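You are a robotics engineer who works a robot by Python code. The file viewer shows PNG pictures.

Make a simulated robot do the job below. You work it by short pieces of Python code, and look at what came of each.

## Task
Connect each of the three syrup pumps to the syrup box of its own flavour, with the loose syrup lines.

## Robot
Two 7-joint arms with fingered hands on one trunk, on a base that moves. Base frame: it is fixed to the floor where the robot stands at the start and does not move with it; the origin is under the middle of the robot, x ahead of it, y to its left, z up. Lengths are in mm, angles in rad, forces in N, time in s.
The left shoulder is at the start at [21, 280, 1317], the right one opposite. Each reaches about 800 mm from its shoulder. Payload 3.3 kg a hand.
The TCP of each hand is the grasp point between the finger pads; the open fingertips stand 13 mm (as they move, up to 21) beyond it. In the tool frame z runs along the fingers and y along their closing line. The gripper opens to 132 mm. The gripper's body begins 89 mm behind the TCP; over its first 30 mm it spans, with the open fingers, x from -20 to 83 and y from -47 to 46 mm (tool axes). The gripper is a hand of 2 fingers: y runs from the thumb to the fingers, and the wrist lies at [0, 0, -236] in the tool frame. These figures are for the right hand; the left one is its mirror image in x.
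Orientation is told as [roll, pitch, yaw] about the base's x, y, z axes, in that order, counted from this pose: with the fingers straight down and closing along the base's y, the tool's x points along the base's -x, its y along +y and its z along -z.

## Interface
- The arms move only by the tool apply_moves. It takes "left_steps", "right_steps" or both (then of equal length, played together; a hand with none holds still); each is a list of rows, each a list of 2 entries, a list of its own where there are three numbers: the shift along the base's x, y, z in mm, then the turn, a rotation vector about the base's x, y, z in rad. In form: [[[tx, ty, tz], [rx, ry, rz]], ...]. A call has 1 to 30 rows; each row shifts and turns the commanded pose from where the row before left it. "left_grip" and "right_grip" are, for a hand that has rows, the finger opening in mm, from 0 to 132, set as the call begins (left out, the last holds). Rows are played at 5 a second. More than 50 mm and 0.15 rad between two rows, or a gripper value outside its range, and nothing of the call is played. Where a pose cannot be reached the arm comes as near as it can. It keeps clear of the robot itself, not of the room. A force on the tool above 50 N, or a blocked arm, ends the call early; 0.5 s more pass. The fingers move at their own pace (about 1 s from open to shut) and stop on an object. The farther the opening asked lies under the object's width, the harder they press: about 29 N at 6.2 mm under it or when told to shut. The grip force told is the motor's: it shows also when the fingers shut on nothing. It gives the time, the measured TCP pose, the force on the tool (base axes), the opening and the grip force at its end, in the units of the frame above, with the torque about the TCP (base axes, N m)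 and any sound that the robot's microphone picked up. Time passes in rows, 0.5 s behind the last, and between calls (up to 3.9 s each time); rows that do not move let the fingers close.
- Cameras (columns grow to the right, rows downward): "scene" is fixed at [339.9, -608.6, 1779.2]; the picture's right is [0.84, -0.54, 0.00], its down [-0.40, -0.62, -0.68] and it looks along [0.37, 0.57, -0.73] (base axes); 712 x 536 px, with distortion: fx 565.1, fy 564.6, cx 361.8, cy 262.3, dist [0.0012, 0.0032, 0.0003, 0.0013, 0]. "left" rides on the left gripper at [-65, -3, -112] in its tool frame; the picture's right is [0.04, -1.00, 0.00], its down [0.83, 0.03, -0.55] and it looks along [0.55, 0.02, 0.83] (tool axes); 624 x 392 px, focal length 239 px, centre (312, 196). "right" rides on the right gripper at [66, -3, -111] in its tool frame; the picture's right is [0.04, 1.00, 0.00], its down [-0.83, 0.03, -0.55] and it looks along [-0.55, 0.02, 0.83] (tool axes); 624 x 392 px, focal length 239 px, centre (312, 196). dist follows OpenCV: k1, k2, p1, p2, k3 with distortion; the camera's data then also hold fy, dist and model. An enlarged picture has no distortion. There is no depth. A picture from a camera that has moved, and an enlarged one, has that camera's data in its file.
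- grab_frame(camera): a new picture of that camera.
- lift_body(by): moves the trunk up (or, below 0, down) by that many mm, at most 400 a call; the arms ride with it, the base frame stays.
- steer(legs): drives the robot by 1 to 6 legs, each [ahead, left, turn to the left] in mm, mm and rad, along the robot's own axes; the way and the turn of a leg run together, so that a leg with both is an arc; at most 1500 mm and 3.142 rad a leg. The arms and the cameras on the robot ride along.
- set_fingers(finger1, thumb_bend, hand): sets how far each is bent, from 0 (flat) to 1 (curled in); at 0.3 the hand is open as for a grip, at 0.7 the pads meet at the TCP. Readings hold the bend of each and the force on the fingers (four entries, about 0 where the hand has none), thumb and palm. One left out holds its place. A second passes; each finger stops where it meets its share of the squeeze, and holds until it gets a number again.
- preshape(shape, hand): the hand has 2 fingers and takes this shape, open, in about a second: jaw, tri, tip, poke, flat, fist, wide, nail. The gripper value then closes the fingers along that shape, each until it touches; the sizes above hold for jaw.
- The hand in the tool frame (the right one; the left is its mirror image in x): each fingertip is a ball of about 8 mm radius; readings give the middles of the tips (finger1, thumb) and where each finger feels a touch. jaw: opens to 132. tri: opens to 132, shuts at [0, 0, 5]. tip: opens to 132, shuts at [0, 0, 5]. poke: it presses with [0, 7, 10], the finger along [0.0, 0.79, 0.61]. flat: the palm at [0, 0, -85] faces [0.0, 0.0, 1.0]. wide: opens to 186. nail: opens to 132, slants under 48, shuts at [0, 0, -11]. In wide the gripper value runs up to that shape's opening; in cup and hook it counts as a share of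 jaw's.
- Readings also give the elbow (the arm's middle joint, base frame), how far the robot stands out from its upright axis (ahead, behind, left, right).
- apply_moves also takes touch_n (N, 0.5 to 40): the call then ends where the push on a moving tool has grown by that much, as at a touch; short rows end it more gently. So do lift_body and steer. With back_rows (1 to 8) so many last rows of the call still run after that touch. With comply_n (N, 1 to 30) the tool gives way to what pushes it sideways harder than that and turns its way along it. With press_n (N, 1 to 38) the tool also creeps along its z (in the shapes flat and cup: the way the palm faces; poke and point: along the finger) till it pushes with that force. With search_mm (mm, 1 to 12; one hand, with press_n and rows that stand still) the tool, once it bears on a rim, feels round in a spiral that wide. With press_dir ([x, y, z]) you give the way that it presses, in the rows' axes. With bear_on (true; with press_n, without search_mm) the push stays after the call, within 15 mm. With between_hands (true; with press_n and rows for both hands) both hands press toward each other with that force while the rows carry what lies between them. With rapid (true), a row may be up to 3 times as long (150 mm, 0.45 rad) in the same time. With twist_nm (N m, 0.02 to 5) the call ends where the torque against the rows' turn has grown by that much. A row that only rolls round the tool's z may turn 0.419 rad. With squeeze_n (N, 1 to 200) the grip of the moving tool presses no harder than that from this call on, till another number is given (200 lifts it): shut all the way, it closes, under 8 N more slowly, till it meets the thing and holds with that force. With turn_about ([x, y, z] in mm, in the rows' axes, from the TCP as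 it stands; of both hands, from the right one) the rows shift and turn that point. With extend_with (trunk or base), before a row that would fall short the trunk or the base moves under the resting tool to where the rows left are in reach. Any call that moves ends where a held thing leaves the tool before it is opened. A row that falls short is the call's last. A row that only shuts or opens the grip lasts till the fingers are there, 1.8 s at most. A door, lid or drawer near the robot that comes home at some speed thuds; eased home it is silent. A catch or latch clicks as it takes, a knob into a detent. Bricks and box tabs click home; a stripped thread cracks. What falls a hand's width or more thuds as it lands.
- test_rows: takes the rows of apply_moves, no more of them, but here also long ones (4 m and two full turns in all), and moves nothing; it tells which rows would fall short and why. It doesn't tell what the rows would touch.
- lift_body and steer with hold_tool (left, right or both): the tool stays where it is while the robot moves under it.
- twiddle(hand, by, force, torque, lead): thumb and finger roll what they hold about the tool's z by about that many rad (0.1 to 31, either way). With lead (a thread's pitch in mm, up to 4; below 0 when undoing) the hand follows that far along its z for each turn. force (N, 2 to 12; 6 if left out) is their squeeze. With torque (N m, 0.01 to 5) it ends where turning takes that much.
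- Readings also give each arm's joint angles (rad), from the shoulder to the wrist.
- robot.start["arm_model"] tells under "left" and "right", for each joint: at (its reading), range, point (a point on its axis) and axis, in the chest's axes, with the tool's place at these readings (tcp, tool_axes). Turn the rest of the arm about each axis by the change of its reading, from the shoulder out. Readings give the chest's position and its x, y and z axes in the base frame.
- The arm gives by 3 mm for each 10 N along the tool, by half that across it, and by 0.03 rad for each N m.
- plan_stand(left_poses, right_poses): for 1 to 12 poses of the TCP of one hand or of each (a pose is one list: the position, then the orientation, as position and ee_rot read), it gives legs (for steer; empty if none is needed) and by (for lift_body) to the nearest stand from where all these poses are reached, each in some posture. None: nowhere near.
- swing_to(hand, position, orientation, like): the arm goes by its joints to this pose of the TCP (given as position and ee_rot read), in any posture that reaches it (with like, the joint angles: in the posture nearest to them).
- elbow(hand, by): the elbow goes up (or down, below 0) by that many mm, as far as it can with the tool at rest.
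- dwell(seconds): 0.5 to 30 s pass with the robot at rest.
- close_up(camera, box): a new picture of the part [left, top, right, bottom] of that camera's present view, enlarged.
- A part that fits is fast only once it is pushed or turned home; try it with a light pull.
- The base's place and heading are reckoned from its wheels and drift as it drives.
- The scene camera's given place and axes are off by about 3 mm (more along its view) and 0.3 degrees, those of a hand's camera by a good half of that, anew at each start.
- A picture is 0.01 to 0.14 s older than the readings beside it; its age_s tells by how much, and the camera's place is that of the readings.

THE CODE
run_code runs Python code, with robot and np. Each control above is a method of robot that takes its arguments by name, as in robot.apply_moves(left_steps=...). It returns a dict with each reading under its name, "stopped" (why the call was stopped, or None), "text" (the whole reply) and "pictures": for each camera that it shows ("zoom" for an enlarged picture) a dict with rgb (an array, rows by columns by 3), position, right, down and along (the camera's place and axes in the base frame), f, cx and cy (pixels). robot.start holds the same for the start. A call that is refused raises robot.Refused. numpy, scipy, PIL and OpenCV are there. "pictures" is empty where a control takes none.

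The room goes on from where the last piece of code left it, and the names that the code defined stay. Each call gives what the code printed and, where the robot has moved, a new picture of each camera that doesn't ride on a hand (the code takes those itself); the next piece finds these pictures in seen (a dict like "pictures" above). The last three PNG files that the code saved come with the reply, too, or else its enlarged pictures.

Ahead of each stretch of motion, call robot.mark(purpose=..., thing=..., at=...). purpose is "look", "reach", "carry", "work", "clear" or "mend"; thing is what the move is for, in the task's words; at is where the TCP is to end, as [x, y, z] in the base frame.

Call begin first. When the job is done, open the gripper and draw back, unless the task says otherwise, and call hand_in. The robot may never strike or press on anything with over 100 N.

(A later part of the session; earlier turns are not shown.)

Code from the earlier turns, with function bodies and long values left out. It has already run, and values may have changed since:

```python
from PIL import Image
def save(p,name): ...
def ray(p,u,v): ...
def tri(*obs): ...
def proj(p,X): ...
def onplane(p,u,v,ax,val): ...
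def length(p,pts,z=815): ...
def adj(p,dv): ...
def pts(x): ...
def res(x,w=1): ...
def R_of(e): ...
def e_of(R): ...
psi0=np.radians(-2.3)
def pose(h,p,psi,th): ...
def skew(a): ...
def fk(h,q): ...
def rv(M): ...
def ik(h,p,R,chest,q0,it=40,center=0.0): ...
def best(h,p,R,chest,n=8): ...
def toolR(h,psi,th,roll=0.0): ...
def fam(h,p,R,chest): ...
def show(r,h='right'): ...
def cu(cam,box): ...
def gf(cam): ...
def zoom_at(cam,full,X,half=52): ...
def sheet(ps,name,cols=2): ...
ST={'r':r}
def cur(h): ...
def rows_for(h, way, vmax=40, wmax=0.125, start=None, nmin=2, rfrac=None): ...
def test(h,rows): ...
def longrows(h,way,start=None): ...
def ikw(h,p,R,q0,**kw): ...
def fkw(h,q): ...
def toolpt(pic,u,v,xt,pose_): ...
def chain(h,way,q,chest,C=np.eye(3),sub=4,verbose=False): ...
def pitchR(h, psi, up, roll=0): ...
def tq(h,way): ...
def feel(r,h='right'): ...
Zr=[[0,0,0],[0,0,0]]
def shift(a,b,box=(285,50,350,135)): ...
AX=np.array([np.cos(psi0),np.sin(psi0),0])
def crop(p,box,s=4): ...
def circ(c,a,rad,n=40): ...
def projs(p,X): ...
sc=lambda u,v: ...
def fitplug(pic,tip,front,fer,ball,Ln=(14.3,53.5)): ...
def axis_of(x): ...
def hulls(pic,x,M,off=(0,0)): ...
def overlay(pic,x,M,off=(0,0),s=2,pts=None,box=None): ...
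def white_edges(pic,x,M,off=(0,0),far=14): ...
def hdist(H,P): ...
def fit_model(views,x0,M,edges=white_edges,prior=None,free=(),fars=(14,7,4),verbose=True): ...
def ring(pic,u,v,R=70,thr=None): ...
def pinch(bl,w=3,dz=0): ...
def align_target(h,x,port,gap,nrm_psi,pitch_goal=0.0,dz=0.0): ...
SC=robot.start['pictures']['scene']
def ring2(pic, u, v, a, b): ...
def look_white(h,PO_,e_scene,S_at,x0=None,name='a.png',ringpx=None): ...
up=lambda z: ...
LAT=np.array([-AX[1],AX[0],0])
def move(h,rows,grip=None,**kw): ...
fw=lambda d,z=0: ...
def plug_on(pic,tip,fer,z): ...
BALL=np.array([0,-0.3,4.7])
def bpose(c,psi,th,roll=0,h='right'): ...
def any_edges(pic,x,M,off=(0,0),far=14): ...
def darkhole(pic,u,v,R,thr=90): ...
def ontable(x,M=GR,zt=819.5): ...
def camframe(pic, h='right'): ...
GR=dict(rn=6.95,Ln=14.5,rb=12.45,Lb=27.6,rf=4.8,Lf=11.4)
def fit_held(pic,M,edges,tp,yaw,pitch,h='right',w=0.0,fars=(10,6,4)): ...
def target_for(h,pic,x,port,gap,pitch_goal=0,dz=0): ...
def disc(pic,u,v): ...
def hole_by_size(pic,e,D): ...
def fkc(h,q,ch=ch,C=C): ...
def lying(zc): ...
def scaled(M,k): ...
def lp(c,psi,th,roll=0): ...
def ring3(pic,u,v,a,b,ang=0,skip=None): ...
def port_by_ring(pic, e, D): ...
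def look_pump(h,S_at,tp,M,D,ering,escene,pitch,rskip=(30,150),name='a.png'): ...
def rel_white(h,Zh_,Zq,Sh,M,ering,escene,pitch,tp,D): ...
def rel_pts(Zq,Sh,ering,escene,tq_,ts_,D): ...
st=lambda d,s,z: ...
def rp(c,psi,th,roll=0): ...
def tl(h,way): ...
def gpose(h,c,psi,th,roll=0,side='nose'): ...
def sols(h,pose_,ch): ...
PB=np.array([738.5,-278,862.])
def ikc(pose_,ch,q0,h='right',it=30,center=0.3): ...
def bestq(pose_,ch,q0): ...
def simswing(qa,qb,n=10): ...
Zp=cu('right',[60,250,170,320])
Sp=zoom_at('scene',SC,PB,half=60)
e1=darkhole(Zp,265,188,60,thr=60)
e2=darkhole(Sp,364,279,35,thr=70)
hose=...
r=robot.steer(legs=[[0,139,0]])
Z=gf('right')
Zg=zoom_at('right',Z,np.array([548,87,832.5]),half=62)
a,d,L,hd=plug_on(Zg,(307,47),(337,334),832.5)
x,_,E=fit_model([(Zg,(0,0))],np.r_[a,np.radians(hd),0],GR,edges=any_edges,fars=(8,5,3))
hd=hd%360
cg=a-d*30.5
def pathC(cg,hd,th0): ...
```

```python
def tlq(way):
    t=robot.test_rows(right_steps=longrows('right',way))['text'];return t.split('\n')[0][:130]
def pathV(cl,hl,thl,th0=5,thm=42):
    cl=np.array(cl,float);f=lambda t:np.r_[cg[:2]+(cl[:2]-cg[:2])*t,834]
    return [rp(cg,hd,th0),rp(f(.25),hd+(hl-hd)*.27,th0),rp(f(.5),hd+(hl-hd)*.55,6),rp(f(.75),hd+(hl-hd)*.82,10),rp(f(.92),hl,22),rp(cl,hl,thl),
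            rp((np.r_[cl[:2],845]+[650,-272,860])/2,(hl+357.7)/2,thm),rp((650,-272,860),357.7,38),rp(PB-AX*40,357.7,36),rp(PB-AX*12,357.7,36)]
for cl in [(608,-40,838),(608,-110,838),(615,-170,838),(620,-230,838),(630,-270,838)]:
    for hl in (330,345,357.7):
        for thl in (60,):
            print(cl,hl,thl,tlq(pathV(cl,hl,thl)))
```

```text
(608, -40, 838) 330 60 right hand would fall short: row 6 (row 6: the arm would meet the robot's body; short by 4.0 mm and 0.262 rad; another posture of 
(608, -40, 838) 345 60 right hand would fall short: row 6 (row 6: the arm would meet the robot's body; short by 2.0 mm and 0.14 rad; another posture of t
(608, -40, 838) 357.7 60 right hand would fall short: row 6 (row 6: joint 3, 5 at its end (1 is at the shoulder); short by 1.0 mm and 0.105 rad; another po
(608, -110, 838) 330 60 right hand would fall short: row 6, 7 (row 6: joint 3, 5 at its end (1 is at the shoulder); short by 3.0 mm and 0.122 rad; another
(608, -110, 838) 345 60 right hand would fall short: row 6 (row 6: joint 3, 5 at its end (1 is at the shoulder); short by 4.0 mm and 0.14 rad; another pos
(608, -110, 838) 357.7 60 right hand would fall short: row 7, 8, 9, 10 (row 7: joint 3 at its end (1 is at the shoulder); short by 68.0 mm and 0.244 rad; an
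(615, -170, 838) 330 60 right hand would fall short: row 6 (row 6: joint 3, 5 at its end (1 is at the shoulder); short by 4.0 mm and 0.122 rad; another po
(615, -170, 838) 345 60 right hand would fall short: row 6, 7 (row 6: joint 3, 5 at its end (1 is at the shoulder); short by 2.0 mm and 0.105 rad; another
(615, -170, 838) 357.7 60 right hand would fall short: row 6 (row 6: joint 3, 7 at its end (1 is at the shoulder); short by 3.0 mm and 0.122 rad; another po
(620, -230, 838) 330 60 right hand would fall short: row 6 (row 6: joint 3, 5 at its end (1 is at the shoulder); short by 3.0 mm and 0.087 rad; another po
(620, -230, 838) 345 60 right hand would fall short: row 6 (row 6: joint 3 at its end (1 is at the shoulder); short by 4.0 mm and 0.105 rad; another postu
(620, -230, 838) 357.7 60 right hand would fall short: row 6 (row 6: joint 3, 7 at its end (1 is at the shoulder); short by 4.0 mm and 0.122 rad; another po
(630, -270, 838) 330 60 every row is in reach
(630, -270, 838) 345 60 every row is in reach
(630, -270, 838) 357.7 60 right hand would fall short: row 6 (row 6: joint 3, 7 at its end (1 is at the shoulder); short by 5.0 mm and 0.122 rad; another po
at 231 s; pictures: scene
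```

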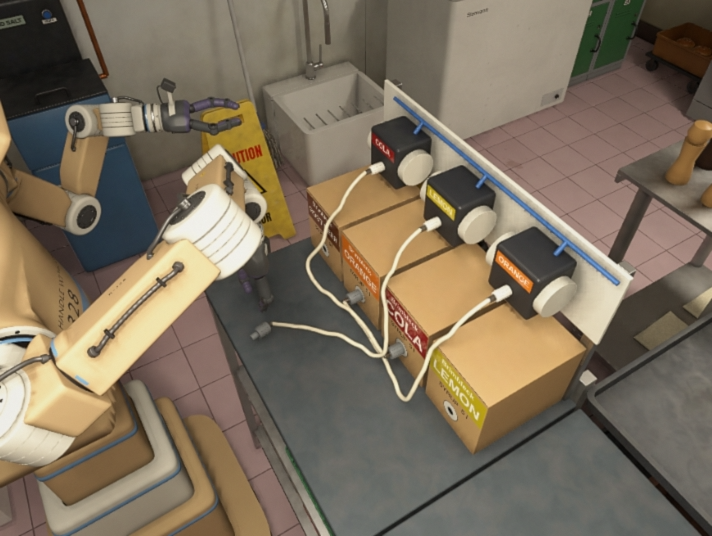

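```python
cg=np.r_[(a-d*30.5)[:2]-[0.5,0],833.5];print(cg,hd)
way=[rp(cg+[0,0,30],hd,5),rp(cg,hd,5)]
rows=rows_for('right',way,vmax=24);test('right',rows)
robot.mark(purpose='reach',thing='grey plug of the lemon line',at=[float(v) for v in way[-1][0]])
r=move('right',rows)
Z=gf('right');Zv=cu('right',[240,110,390,240]);Sg=zoom_at('scene',SC,cg,half=45)
sheet([Zv,Sg],'/tmp/a.png')
p,R=camframe(Z);print('ball',p+R@BALL)
```

```text
[551.53  89.95 833.5 ] 191.57392828252088
6 every row is in reach
right fingertips at the last pose, as now bent (base frame): [[544.0, 119.0, 833.0], [556.0, 63.0, 834.0]]
t 232.8 stopped None pos [550.8, 90.4, 838.0] rot [-0.001, 0.089, 0.2] F [-0.5, -0.2, 0.5] T [0.02, -0.01, 0.05] w 41.4 gf 0.1 tips [[0.1, 28.0, 4.0], [0.2, -29.3, 3.6]] q [1.775, -0.185, -2.166, 1.267, -1.037, 0.429, 1.286] elbow [466.8, -66.5, 1229.9]
ball [551.65  88.66 832.  ]
at 233 s; pictures: scene, a.png
```

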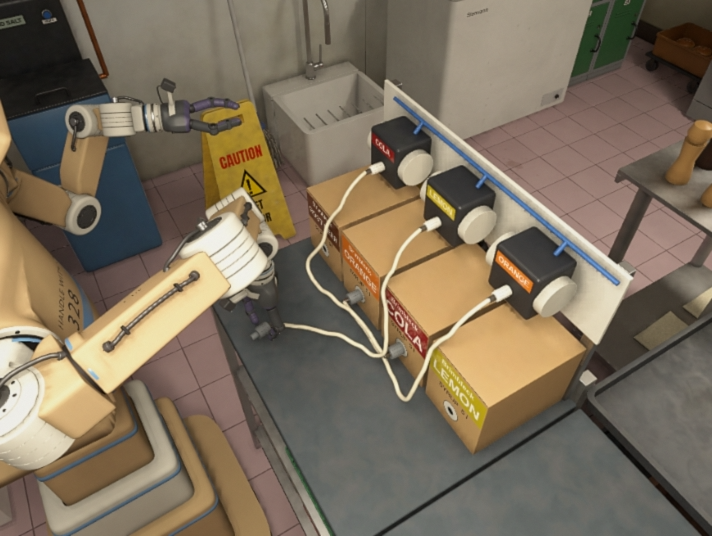

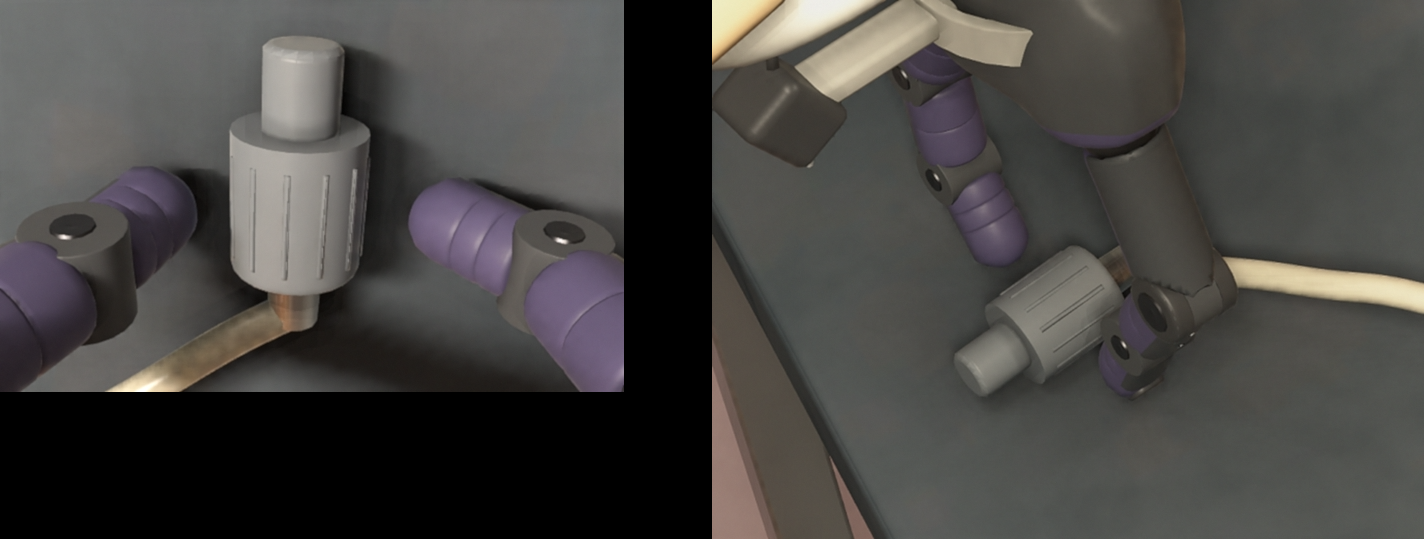

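```python
x,E,bl=fit_held(Zv,GR,any_edges,(303,48),np.radians(hd),0,fars=(8,5,3))
print(bl,BALL)
a2,d2,L2,hd2=plug_on(Zv,(303,48),(295,319),832.5);print(a2,L2,hd2,(bl-a2)@d2)
Image.fromarray(overlay(Zv,x,GR,s=1)).save('/tmp/a.png')
```

```text
tip [522.4   81.76 830.89] yaw,pitch [191.67  -1.74] med res 0.42 213 {}
pinch along -30.1 ball off axis [-0.25  1.12  0.49]
[551.62  88.96 832.3 ] [ 0.  -0.3  4.7]
[522.97  81.83 832.5 ] 53.13984221143652 -167.96370195844895 -29.506365036936945
at 233 s; pictures: a.png
```

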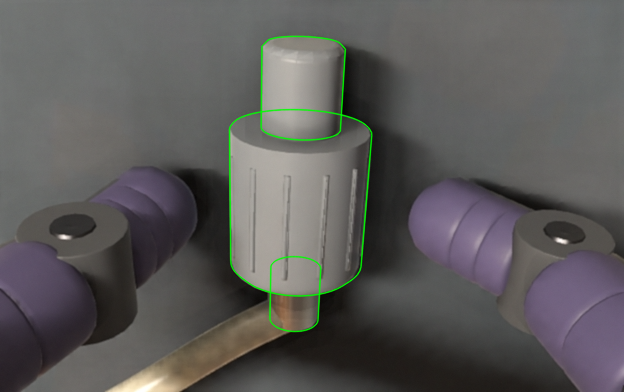

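```python
r=move('right',[Zr]*4,grip=0,squeeze_n=7);feel(r)
Zv=cu('right',[240,110,390,240]);Sg=zoom_at('scene',SC,cg,half=45)
sheet([Zv,Sg],'/tmp/a.png')
```

```text
t 234.8 stopped None pos [550.7, 90.8, 838.9] rot [0.0, 0.087, 0.2] F [-0.1, -0.3, 0.9] T [0.0, 0.0, -0.04] w 19.7 gf 6.9 tips [[-0.5, 16.4, 4.9], [0.0, -19.5, 5.4]] q [1.777, -0.183, -2.164, 1.271, -1.035, 0.428, 1.288] elbow [466.1, -67.7, 1233.1]
[6.2, 0.0, 0.1, 0.0, 6.2, 0.1] ['right_touch: [[0.0, 10.4, 5.9], [-0.4, -13.1, 4.8]]']
at 235 s; pictures: scene, a.png
```

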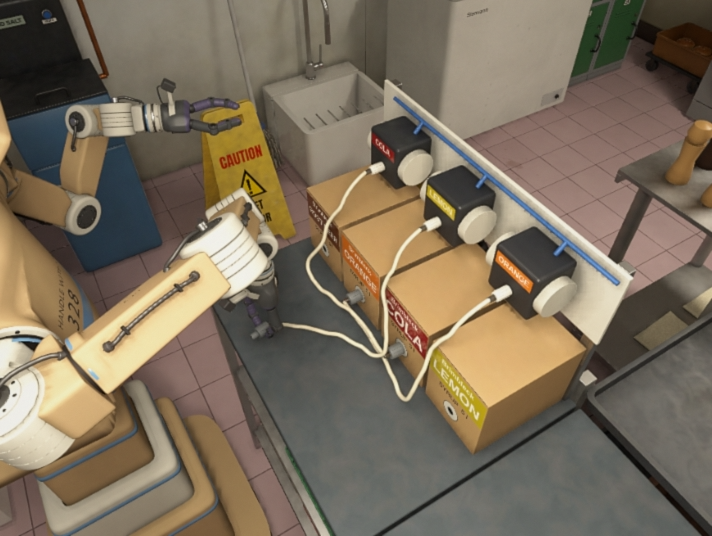

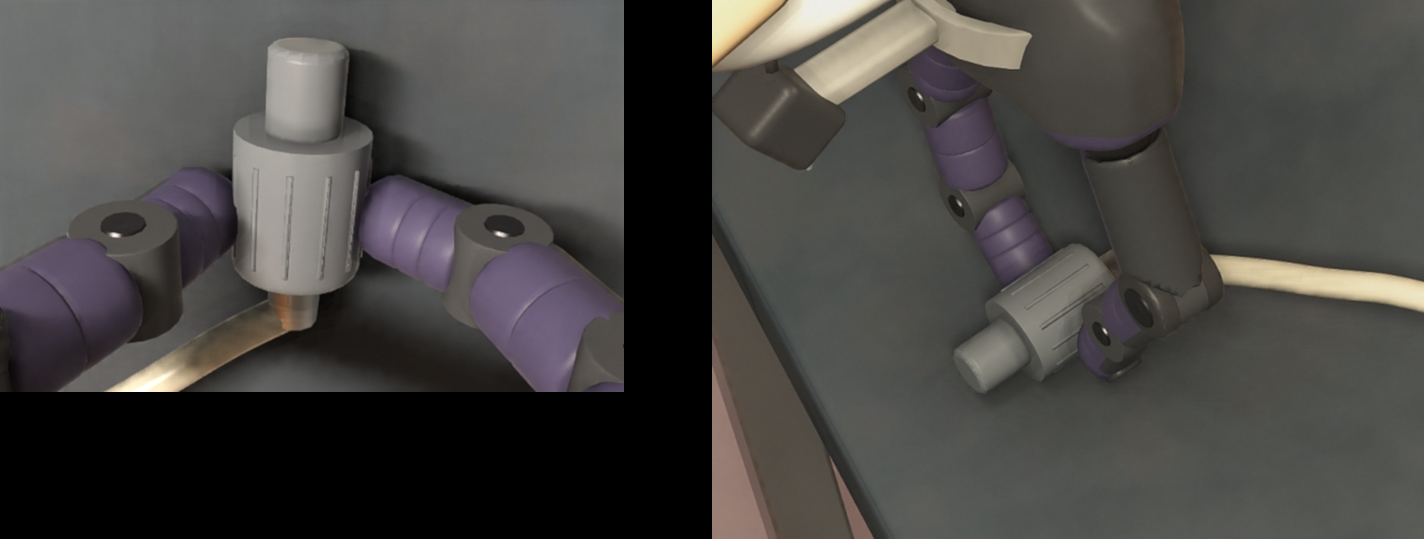

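```python
wayS=[rp((560,45,836.5),216,5),rp((578,-45,836.5),255,6),rp((596,-135,836.5),290,8),rp((612,-212,836.5),320,12),rp((622,-255,835.5),335,18)]
wayL=[rp((626,-264,834.5),337,58)]
wayI=[rp((640,-270,850),347,46),rp((660,-276,861),357.7,38),rp(PB-AX*40,357.7,36),rp(PB-AX*12,357.7,36)]
tl('right',wayS+wayL+wayI)
rows=rows_for('right',wayS,vmax=26,wmax=0.115);test('right',rows)
```

```text
every row is in reach
24 every row is in reach
right fingertips at the last pose, as now bent (base frame): [[615.0, -270.0, 834.0], [630.0, -237.0, 834.0]]
at 235 s; pictures: scene
```

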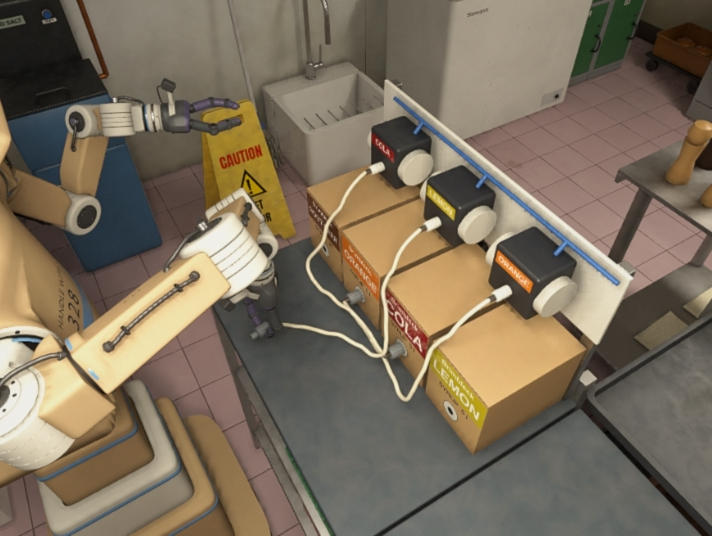

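```python
robot.mark(purpose='carry',thing='grey plug of the lemon line, to the lemon box',at=[float(v) for v in wayS[-1][0]])
r=move('right',rows);feel(r)
Z=gf('right');Zv=cu('right',[240,110,390,240]);Sg=zoom_at('scene',SC,np.array([630,-240,850.]),half=80)
sheet([Z,Zv],'/tmp/a.png');save(Sg,'/tmp/b.png')
p,R=camframe(Z);print('ball',p+R@BALL)
```

```text
t 240.1 stopped None pos [618.5, -254.9, 839.8] rot [0.004, 0.312, 2.709] F [-0.5, 0.8, 1.5] T [0.02, 0.02, 0.0] w 19.8 gf 7.1 tips [[-0.5, 16.4, 4.9], [0.0, -19.5, 5.4]] q [1.792, 0.813, -2.176, 1.716, -1.018, -0.236, -1.836] elbow [402.4, -335.3, 1226.5]
[6.6, 0.1, 0.0, 0.0, 6.9, 0.0] ['right_touch: [[0.6, 10.9, 5.1], [-0.7, -14.2, 4.8]]']
ball [ 619.27 -256.29  834.1 ]
at 240 s; pictures: scene, a.png, b.png
```

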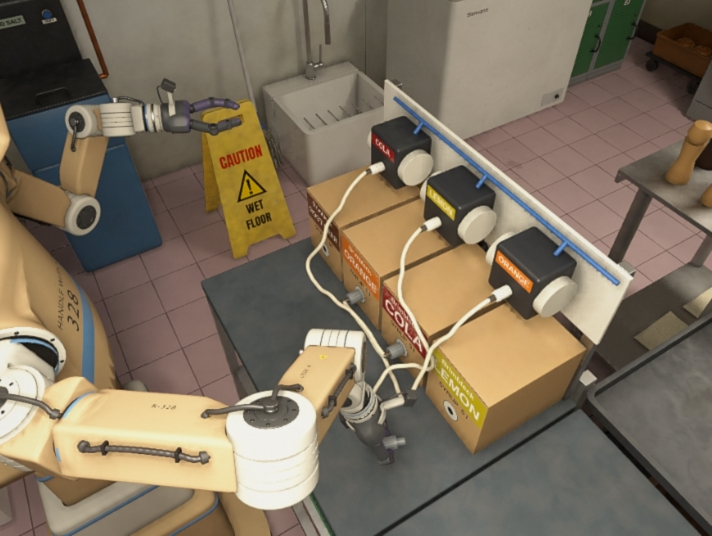

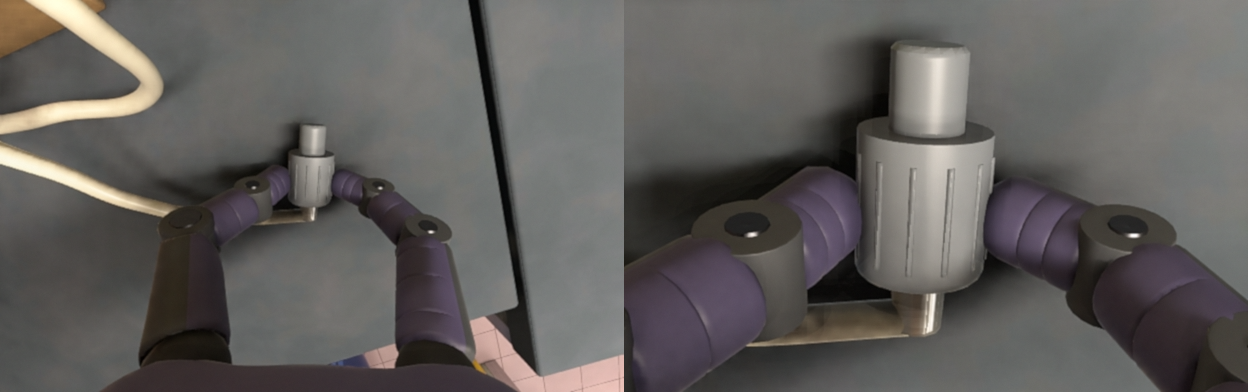

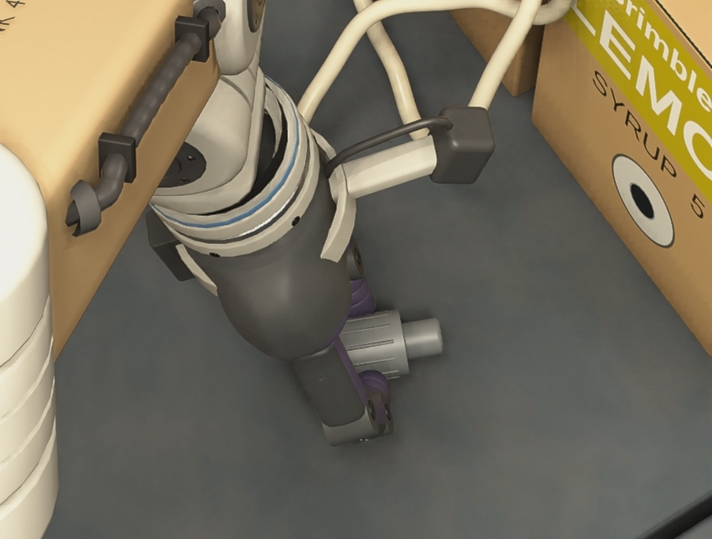

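```python
Sx=cu('scene',[350,280,490,385]);save(Sx,'/tmp/a.png');Zl=gf('left');save(Zl,'/tmp/b.png')
x,E,bl=fit_held(Zv,GR,any_edges,(306,48),np.radians(335),np.radians(8),fars=(8,5,3))
Image.fromarray(overlay(Zv,x,GR,s=1)).save('/tmp/c.png')
```

```text
tip [ 645.53 -268.16  833.16] yaw,pitch [334.1    3.41] med res 0.42 185 {}
pinch along -28.8 ball off axis [-0.63 -0.9   2.93]
at 240 s; pictures: a.png, b.png, c.png
```

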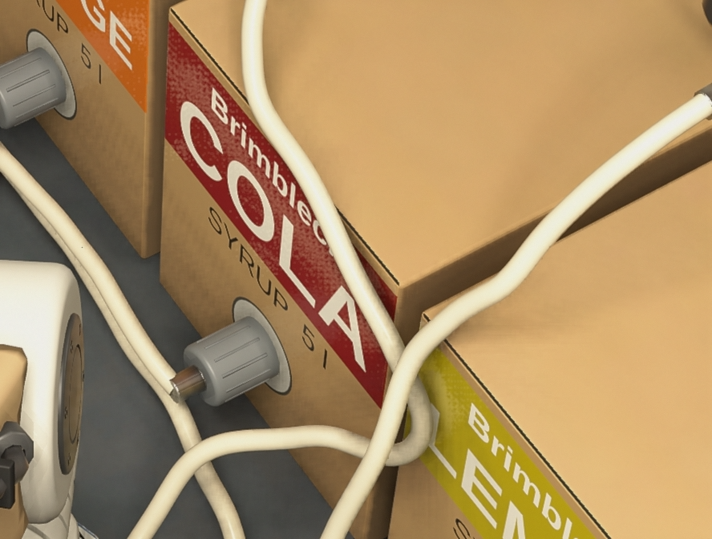

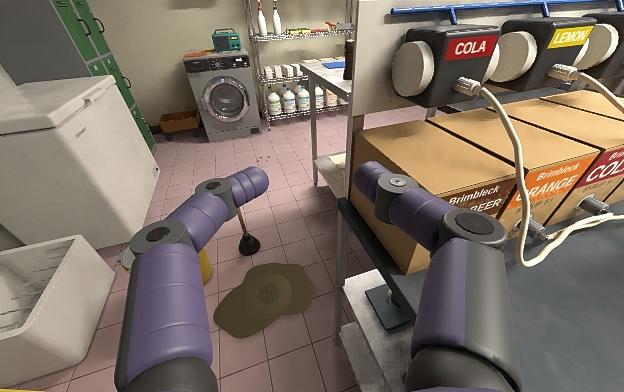

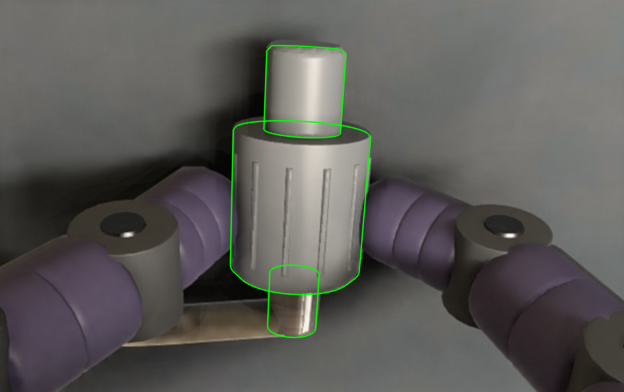

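```python
wayL=[rp((626,-264,835.3),337,56)]
rows=rows_for('right',wayL,vmax=20,wmax=0.09);test('right',rows)
tl('right',wayL+wayI)
robot.mark(purpose='carry',thing='grey plug of the lemon line: lean the hand on it before the lemon box',at=[float(v) for v in wayL[-1][0]])
r=move('right',rows);feel(r)
Z=gf('right');Zv=cu('right',[240,110,390,240]);Sg=zoom_at('scene',SC,np.array([630,-255,840.]),half=60)
sheet([Z,Zv],'/tmp/a.png');save(Sg,'/tmp/b.png')
p,R=camframe(Z);print('ball',p+R@BALL)
```

```text
9 every row is in reach
right fingertips at the last pose, as now bent (base frame): [[621.0, -279.0, 834.0], [636.0, -245.0, 835.0]]
every row is in reach
t 242.3 stopped None pos [623.7, -263.6, 838.3] rot [-0.008, 0.981, 2.728] F [-0.4, 2.2, 2.7] T [0.01, -0.03, -0.01] w 19.7 gf 7.2 tips [[0.3, 15.7, 4.9], [0.2, -18.8, 4.8]] q [1.613, 0.852, -2.475, 2.04, -0.276, -1.302, -2.086] elbow [392.5, -351.2, 1181.0]
[6.2, 0.0, 0.0, 0.1, 6.8, 0.1] ['right_touch: [[0.1, 11.3, 5.2], [0.0, -14.2, 4.5]]']
ball [ 624.05 -264.79  833.91]
at 242 s; pictures: scene, a.png, b.png
```

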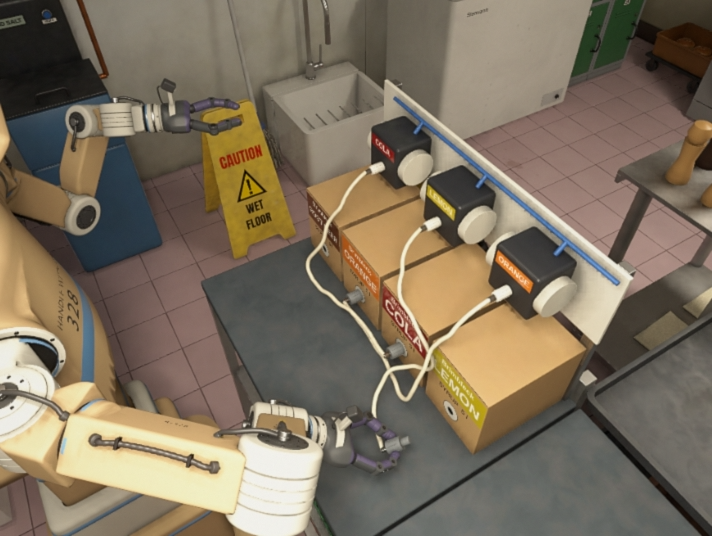

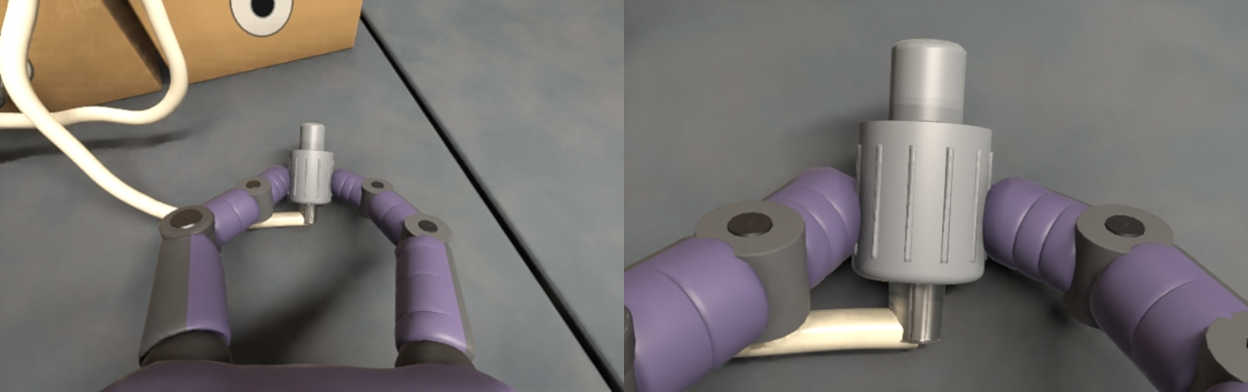

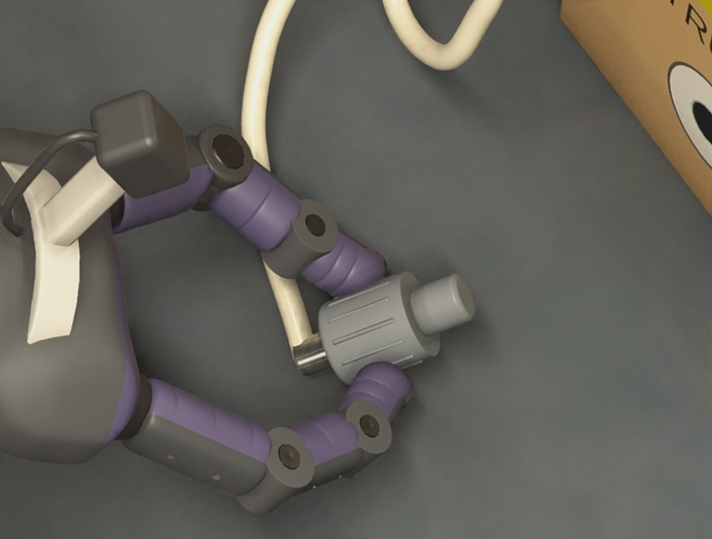

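```python
x,E,bl=fit_held(Zv,GR,any_edges,(306,44),np.radians(336),np.radians(22),fars=(8,5,3))
Image.fromarray(overlay(Zv,x,GR,s=1)).save('/tmp/a.png')
Zp=cu('right',[215,0,315,63]);save(Zp,'/tmp/b.png')
# second view
Ts=np.array([463,297.]);Fs=np.array([300,360.])
print(tri((Zv,306,44),(Sg,*Ts)),tri((Zv,292,338),(Sg,*Fs)))
```

```text
tip [ 648.54 -274.96  847.44] yaw,pitch [335.43  28.93] med res 0.63 165 {}
pinch along -29.9 ball off axis [-1.06 -0.88  1.09]
(array([ 652.79, -277.97,  840.46]), [1.2, 1.2]) (array([ 608.89, -257.14,  808.83]), [0.2, 0.2])
at 242 s; pictures: a.png, b.png
```

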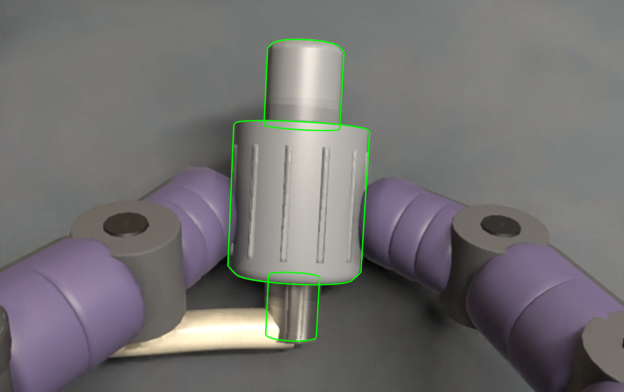

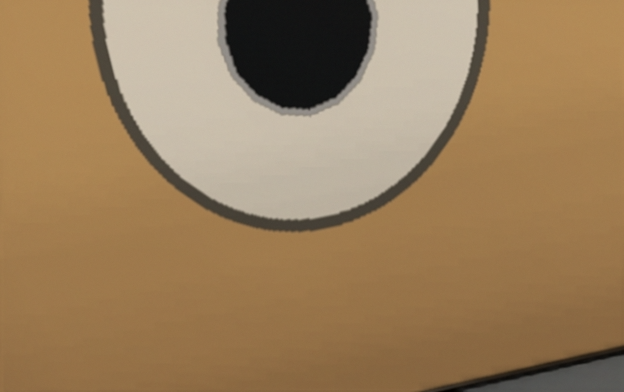

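```python
for cc,h_,t_ in [((628,-268,835),337,66),((630,-275,835),335,66),((630,-275,835),328,66),((635,-285,835),335,66),((640,-280,835),342,66),((630,-272,835),337,68)]:
    w=[rp(cc,h_,t_)]
    print(cc,h_,t_,tlq(w+[rp((645,-278,850),347,52),rp((665,-277,861),357.7,41),rp(PB-AX*40,357.7,39),rp(PB-AX*12,357.7,37)]))
```

```text
(628, -268, 835) 337 66 right hand would fall short: row 1 (row 1: joint 3 at its end (1 is at the shoulder); short by 3.0 mm and 0.14 rad; another postur
(630, -275, 835) 335 66 right hand would fall short: row 2, 3, 4, 5 (row 2: joint 3 at its end (1 is at the shoulder); short by 20.0 mm and 0.297 rad; ano
(630, -275, 835) 328 66 every row is in reach
(635, -285, 835) 335 66 right hand would fall short: row 1 (row 1: joint 3, 7 at its end (1 is at the shoulder); short by 10.0 mm and 0.087 rad; another p
(640, -280, 835) 342 66 right hand would fall short: row 1 (row 1: joint 3 at its end (1 is at the shoulder); short by 18.0 mm and 0.192 rad; another post
(630, -272, 835) 337 68 right hand would fall short: row 1, 2 (row 1: joint 3 at its end (1 is at the shoulder); short by 7.0 mm and 0.175 rad; another po
at 242 s; pictures: scene
```

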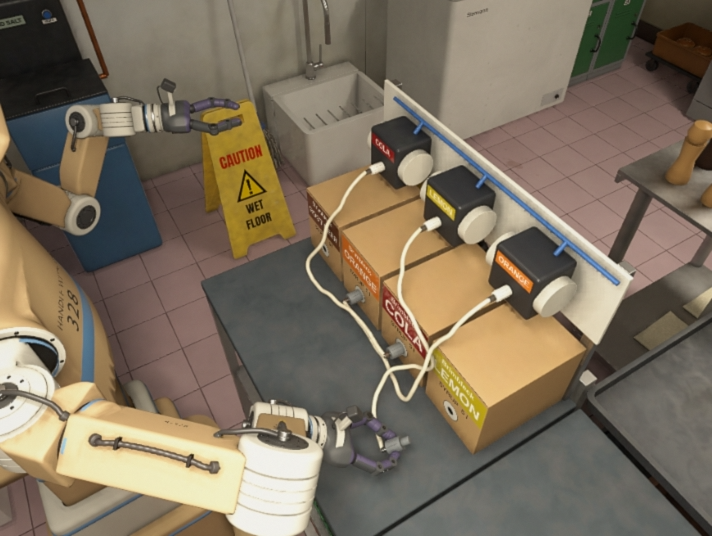

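```python
def seq(ways,**kw):
    st_=cur('right');out=[]
    for w,k in ways:
        out.append(rows_for('right',w,start=st_,**k));st_=w[-1]
    return out
for cc,h_,t_ in [((630,-272,835),328,66),((630,-272,835),325,67),((632,-275,835),322,68),((628,-270,835),330,65)]:
    A,B=seq([([rp(cc,h_,t_)],dict(vmax=20,wmax=0.08)),([rp((645,-278,850),340,53),rp((665,-278,861),355,42),rp(PB-AX*45,357.7,39),rp(PB-AX*12,357.7,37)],dict(vmax=20,wmax=0.1))])
    print(cc,h_,t_,len(A),len(B),robot.test_rows(right_steps=A+B)['text'][:150].split('\n')[0])
```

```text
(630, -272, 835) 328 66 4 11 every row is in reach
(630, -272, 835) 325 67 5 11 every row is in reach
(632, -275, 835) 322 68 6 12 every row is in reach
(628, -270, 835) 330 65 4 11 every row is in reach
at 242 s; pictures: scene
```

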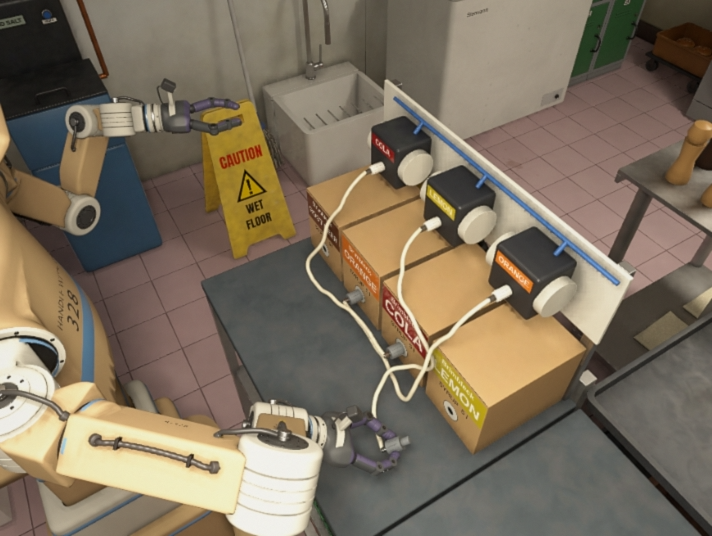

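```python
w=[rp((630,-272,835),325,67)]
rows=rows_for('right',w,vmax=20,wmax=0.08)
robot.mark(purpose='carry',thing='grey plug of the lemon line: lean the hand on it before the lemon box',at=[float(v) for v in w[-1][0]])
r=move('right',rows);feel(r)
Z=gf('right');Zv=cu('right',[240,110,390,240]);Sg=zoom_at('scene',SC,np.array([630,-265,840.]),half=60)
x,E,bl=fit_held(Zv,GR,any_edges,(306,48),np.radians(324),np.radians(29),fars=(8,5,3))
sheet([Z,overlay(Zv,x,GR,s=1)],'/tmp/a.png');save(Sg,'/tmp/b.png')
p,R=camframe(Z);print('ball',p+R@BALL,'theta',np.degrees(np.arccos(-R[2,2])))
```

```text
t 243.5 stopped None pos [625.5, -269.0, 837.4] rot [0.008, 1.17, 2.547] F [0.2, -0.3, 4.4] T [0.03, -0.04, 0.01] w 19.7 gf 7.1 tips [[0.3, 15.7, 4.9], [0.2, -18.8, 4.8]] q [1.281, 0.798, -2.15, 1.909, -0.293, -1.634, -2.112] elbow [391.7, -332.7, 1115.8]
[5.7, 0.0, 0.0, 0.1, 6.4, 0.0] ['right_touch: [[0.0, 10.5, 4.7], [-0.5, -14.0, 4.9]]']
tip [ 649.87 -285.95  848.15] yaw,pitch [324.89  28.11] med res 0.59 150 {}
pinch along -30.4 ball off axis [-1.22 -0.97  0.82]
ball [ 627.12 -271.43  834.53] theta 66.98778127589982
at 243 s; pictures: scene, a.png, b.png
```

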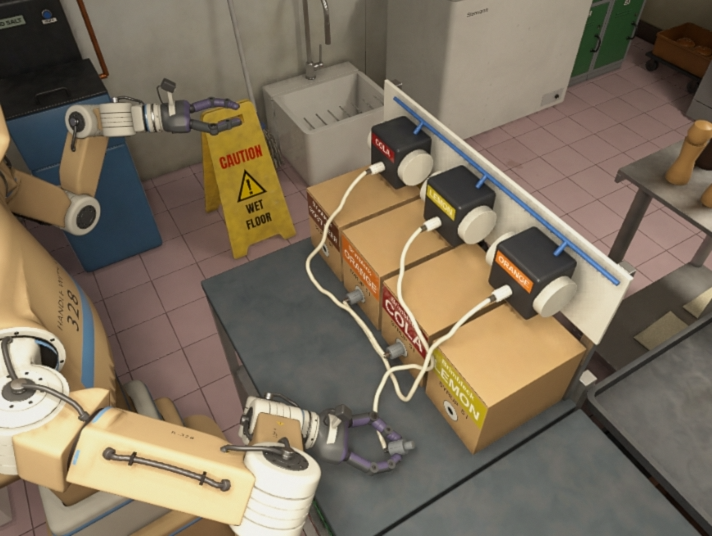

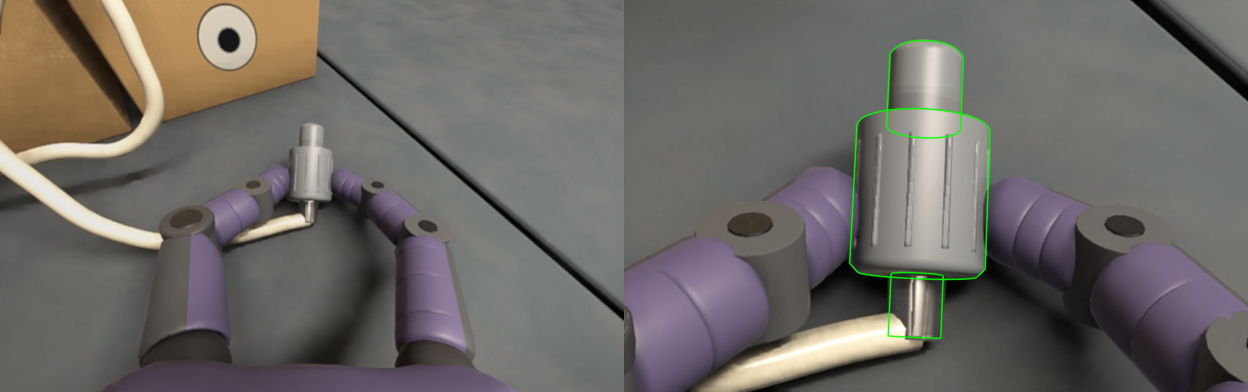

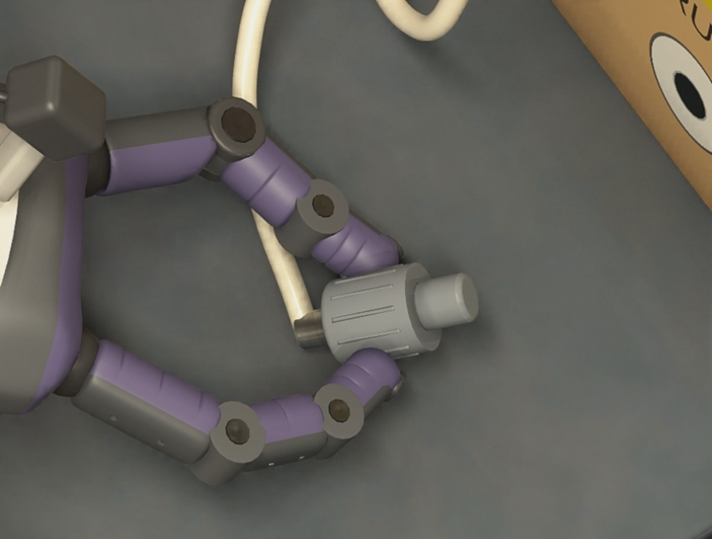

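```python
Zp=cu('right',[175,0,285,76]);save(Zp,'/tmp/b.png')
u,v=proj(Zp,onplane(Z,229,40,0,739));print(u,v)
e1=darkhole(Zp,u,v,90,thr=60);print(e1)
def onface(pic,u,v,P0):
    o,dv=ray(pic,u,v);return o+dv*((P0-o)@AX)/(dv@AX)
Pc=np.array([744.75,-120.7,862]);Pf=onface(Zp,*e1[0],Pc);print('on cola plane',Pf)
print('tri',tri((Zp,*e1[0]),(Sp,*e2[0])))
# hole size on that plane
def holeD(pic,e,P0):
    (u,v),(A,B),an=e;t=np.linspace(0,2*np.pi,24,endpoint=False);a_=np.radians(an)
    U=u+A/2*np.cos(t)*np.cos(a_)-B/2*np.sin(t)*np.sin(a_);V=v+A/2*np.cos(t)*np.sin(a_)+B/2*np.sin(t)*np.cos(a_)
    Q=np.array([onface(pic,uu,vv,P0) for uu,vv in zip(U,V)]);c_=Q.mean(0);return c_,2*np.linalg.norm(Q-c_,axis=1).mean(),np.ptp(Q@LAT),np.ptp(Q[:,2])
print(holeD(Zp,e1,Pc),holeD(Sp,e2,Pc))
for uv in[(160,121),(315,75)]:print(onplane(Z,*uv,2,819.5),(onplane(Z,*uv,2,819.5)-Pc)@AX)
```

```text
306.7652572009859 206.29706541952999
((306.4132080078125, 207.4911651611328), (109.84124755859375, 124.05555725097656), 164.74270629882812)
on cola plane [ 738.47 -276.95  861.44]
tri (array([ 740.67, -279.28,  859.23]), [1.8, 1.8])
(array([ 738.47, -277.  ,  861.3 ]), np.float64(14.544210514805004), np.float64(14.577632685880417), np.float64(14.475780716354961)) (array([ 738.27, -281.98,  862.  ]), np.float64(14.154479228975267), np.float64(14.439702006652482), np.float64(13.747108826082695))
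[ 740.46 -213.18  819.5 ] -0.5798447152687565
[ 734.41 -347.03  819.5 ] -1.2444349859914248
at 243 s; pictures: b.png
```

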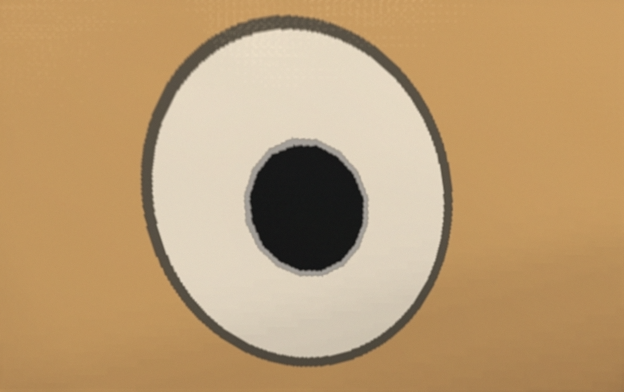

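```python
PB=np.array([738.5,-277,861.4])
tp,tR=target_for('right',Zv,x,PB,8,np.radians(1))
p0,R0=camframe(Zv);print(tp,np.degrees(np.arccos(-tR[2,2])))
mid=rp((652,-280,853),341,52)
rows=rows_for('right',[mid,(tp,tR)],vmax=18,wmax=0.1,start=(p0,R0))
test('right',rows+[fw(4)]*7)
robot.mark(purpose='carry',thing='grey plug to the lemon box port',at=[float(v) for v in tp])
r=move('right',rows,grip=0,squeeze_n=24);feel(r)
Z=gf('right');Zv=cu('right',[240,85,390,235]);Sg=zoom_at('scene',SC,np.array([715,-277,862.]),half=60)
sheet([Z,Zv],'/tmp/a.png');save(Sg,'/tmp/b.png')
```

```text
[ 697.26 -276.89  865.17] 39.88018814139933
16 every row is in reach
right fingertips at the last pose, as now bent (base frame): [[731.0, -293.0, 861.0], [733.0, -258.0, 861.0]]
t 246.2 stopped None pos [700.0, -274.0, 865.1] rot [0.003, 0.692, 3.107] F [-0.2, -0.8, -1.2] T [0.0, -0.01, -0.01] w 19.7 gf 24.3 tips [[0.4, 15.1, 4.3], [0.4, -18.8, 4.3]] q [1.738, 1.016, -2.178, 1.71, -0.515, -0.424, -2.557] elbow [361.3, -378.7, 1200.5]
[21.4, 0.1, 0.0, 0.1, 21.1, 0.0] ['right_touch: [[-0.2, 10.8, 3.9], [-0.6, -14.1, 3.8]]']
at 246 s; pictures: scene, a.png, b.png
```

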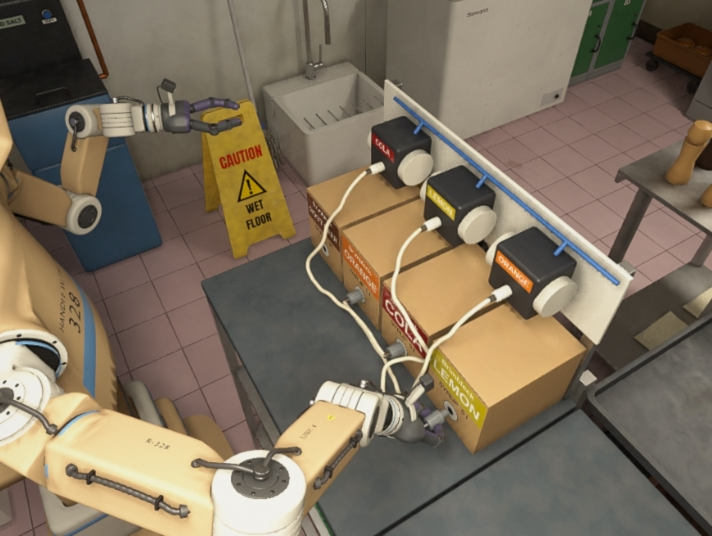

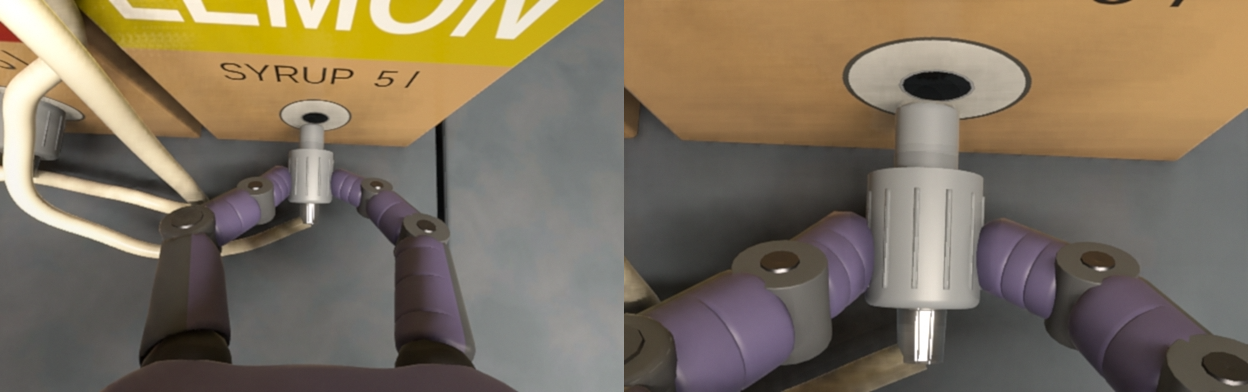

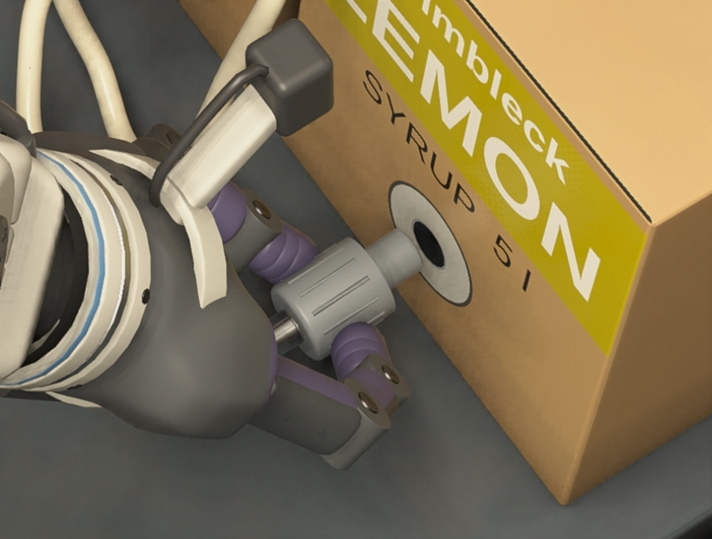

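```python
e1=darkhole(Zv,313,85,42,thr=55);e2=darkhole(Sg,428,242,30,thr=60);print(e1,e2)
print(holeD(Zv,e1,Pc))
Pf=onface(Zv,*e1[0],Pc)
off=np.array(e2[0])-proj(Sg,Pf);print(Pf,off)
x1,E,bl=fit_held(Zv,GR,any_edges,(303,107),psi0,np.radians(3),fars=(8,5,3))
x2,_,E2=fit_model([(Zv,(0,0)),(Sg,off)],x1,GR,edges=any_edges,fars=(8,5,3))
for xx in (x1,x2):print('tip->port',Pf-xx[:3],(Pf-xx[:3])@AX,(Pf-xx[:3])@LAT)
sheet([overlay(Zv,x2,GR,s=1),overlay(Sg,x2,GR,off,s=1)],'/tmp/a.png')
```

```text
((312.2228698730469, 85.58705139160156), (26.90701675415039, 65.74700164794922), 91.8683853149414) ((428.38116455078125, 243.99502563476562), (17.07547950744629, 50.34553146362305), 149.68603515625)
(array([ 738.51, -276.12,  862.86]), np.float64(13.921527293812574), np.float64(14.298422435004738), np.float64(13.52177455574315))
[ 738.51 -276.12  863.02] [11.38 17.07]
tip [ 732.45 -274.08  864.9 ] yaw,pitch [-1.5   7.06] med res 0.45 118 {}
pinch along -29.7 ball off axis [-0.15 -1.09  0.94]
tip [ 732.39 -274.12  863.42] yaw,pitch [-1.64  5.19] med res 0.61 218 {}
tip->port [ 6.06 -2.04 -1.88] 6.137009865641239 -1.7956682187219122
tip->port [ 6.11 -2.   -0.4 ] 6.189465896119441 -1.7514497976226886
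at 246 s; pictures: a.png
```

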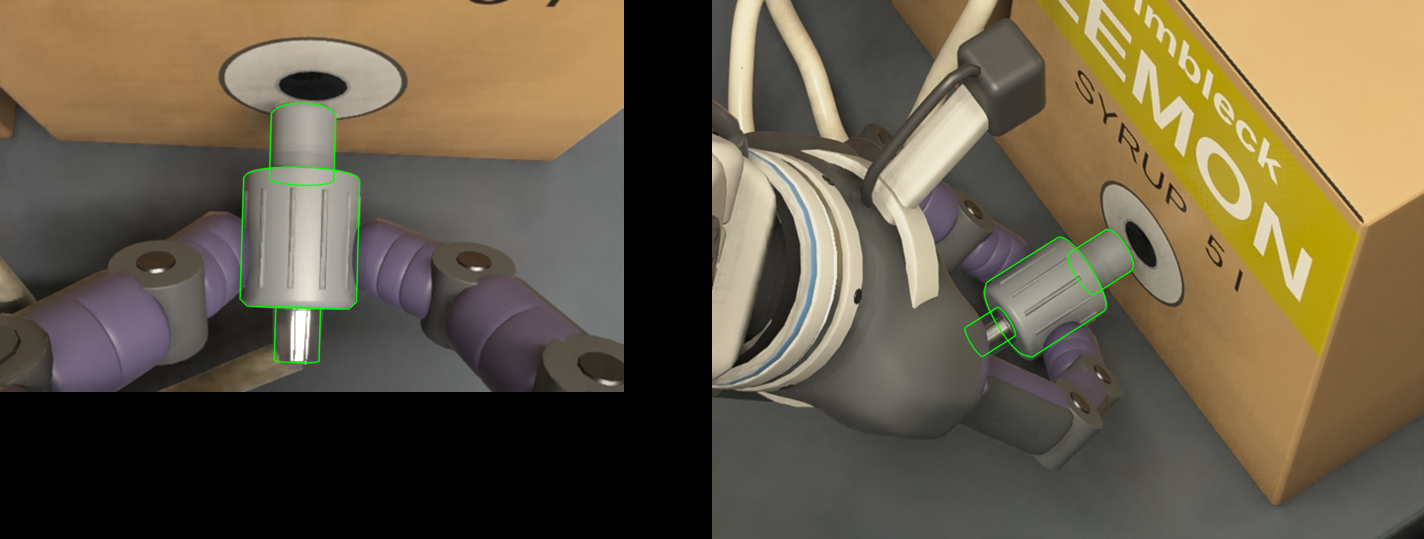

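```python
rows=[[list(map(float,AX*1.5+LAT*-1.2+[0,0,.6])),list(map(float,LAT*.03))],[list(map(float,AX*2+LAT*-.55+[0,0,.45])),list(map(float,LAT*.02))],fw(3),fw(3),fw(3)]
robot.mark(purpose='work',thing='push the grey plug into the lemon box port',at=[720,-277,866])
r=move('right',rows,touch_n=6);feel(r)
Zv=cu('right',[240,85,390,235]);Sg=zoom_at('scene',SC,np.array([715,-277,862.]),half=60)
sheet([Zv,Sg],'/tmp/a.png')
```

```text
t 248.4 stopped stopped in row 5 (right hand): the force on the tool changed by as much as was asked; the commanded pose now lies on the row's line, as far along as the tool got pos [710.4, -277.5, 866.2] rot [-0.006, 0.636, 3.106] F [-2.3, -1.1, 0.7] T [-0.04, 0.02, 0.04] w 19.7 gf 23.7 tips [[0.4, 15.1, 4.3], [0.4, -18.8, 4.3]] q [1.749, 0.962, -2.162, 1.613, -0.586, -0.319, -2.534] elbow [374.7, -370.6, 1206.1]
>> ["stopped in row 5 (right hand): the force on the tool changed by as much as was asked; the commanded pose now lies on the row's line, as far along as the tool got"]
[22.1, 0.1, 0.0, 0.1, 21.8, 0.1] ['right_touch: [[-0.3, 10.1, 3.6], [-0.2, -14.5, 4.5]]']
at 248 s; pictures: scene, a.png
```

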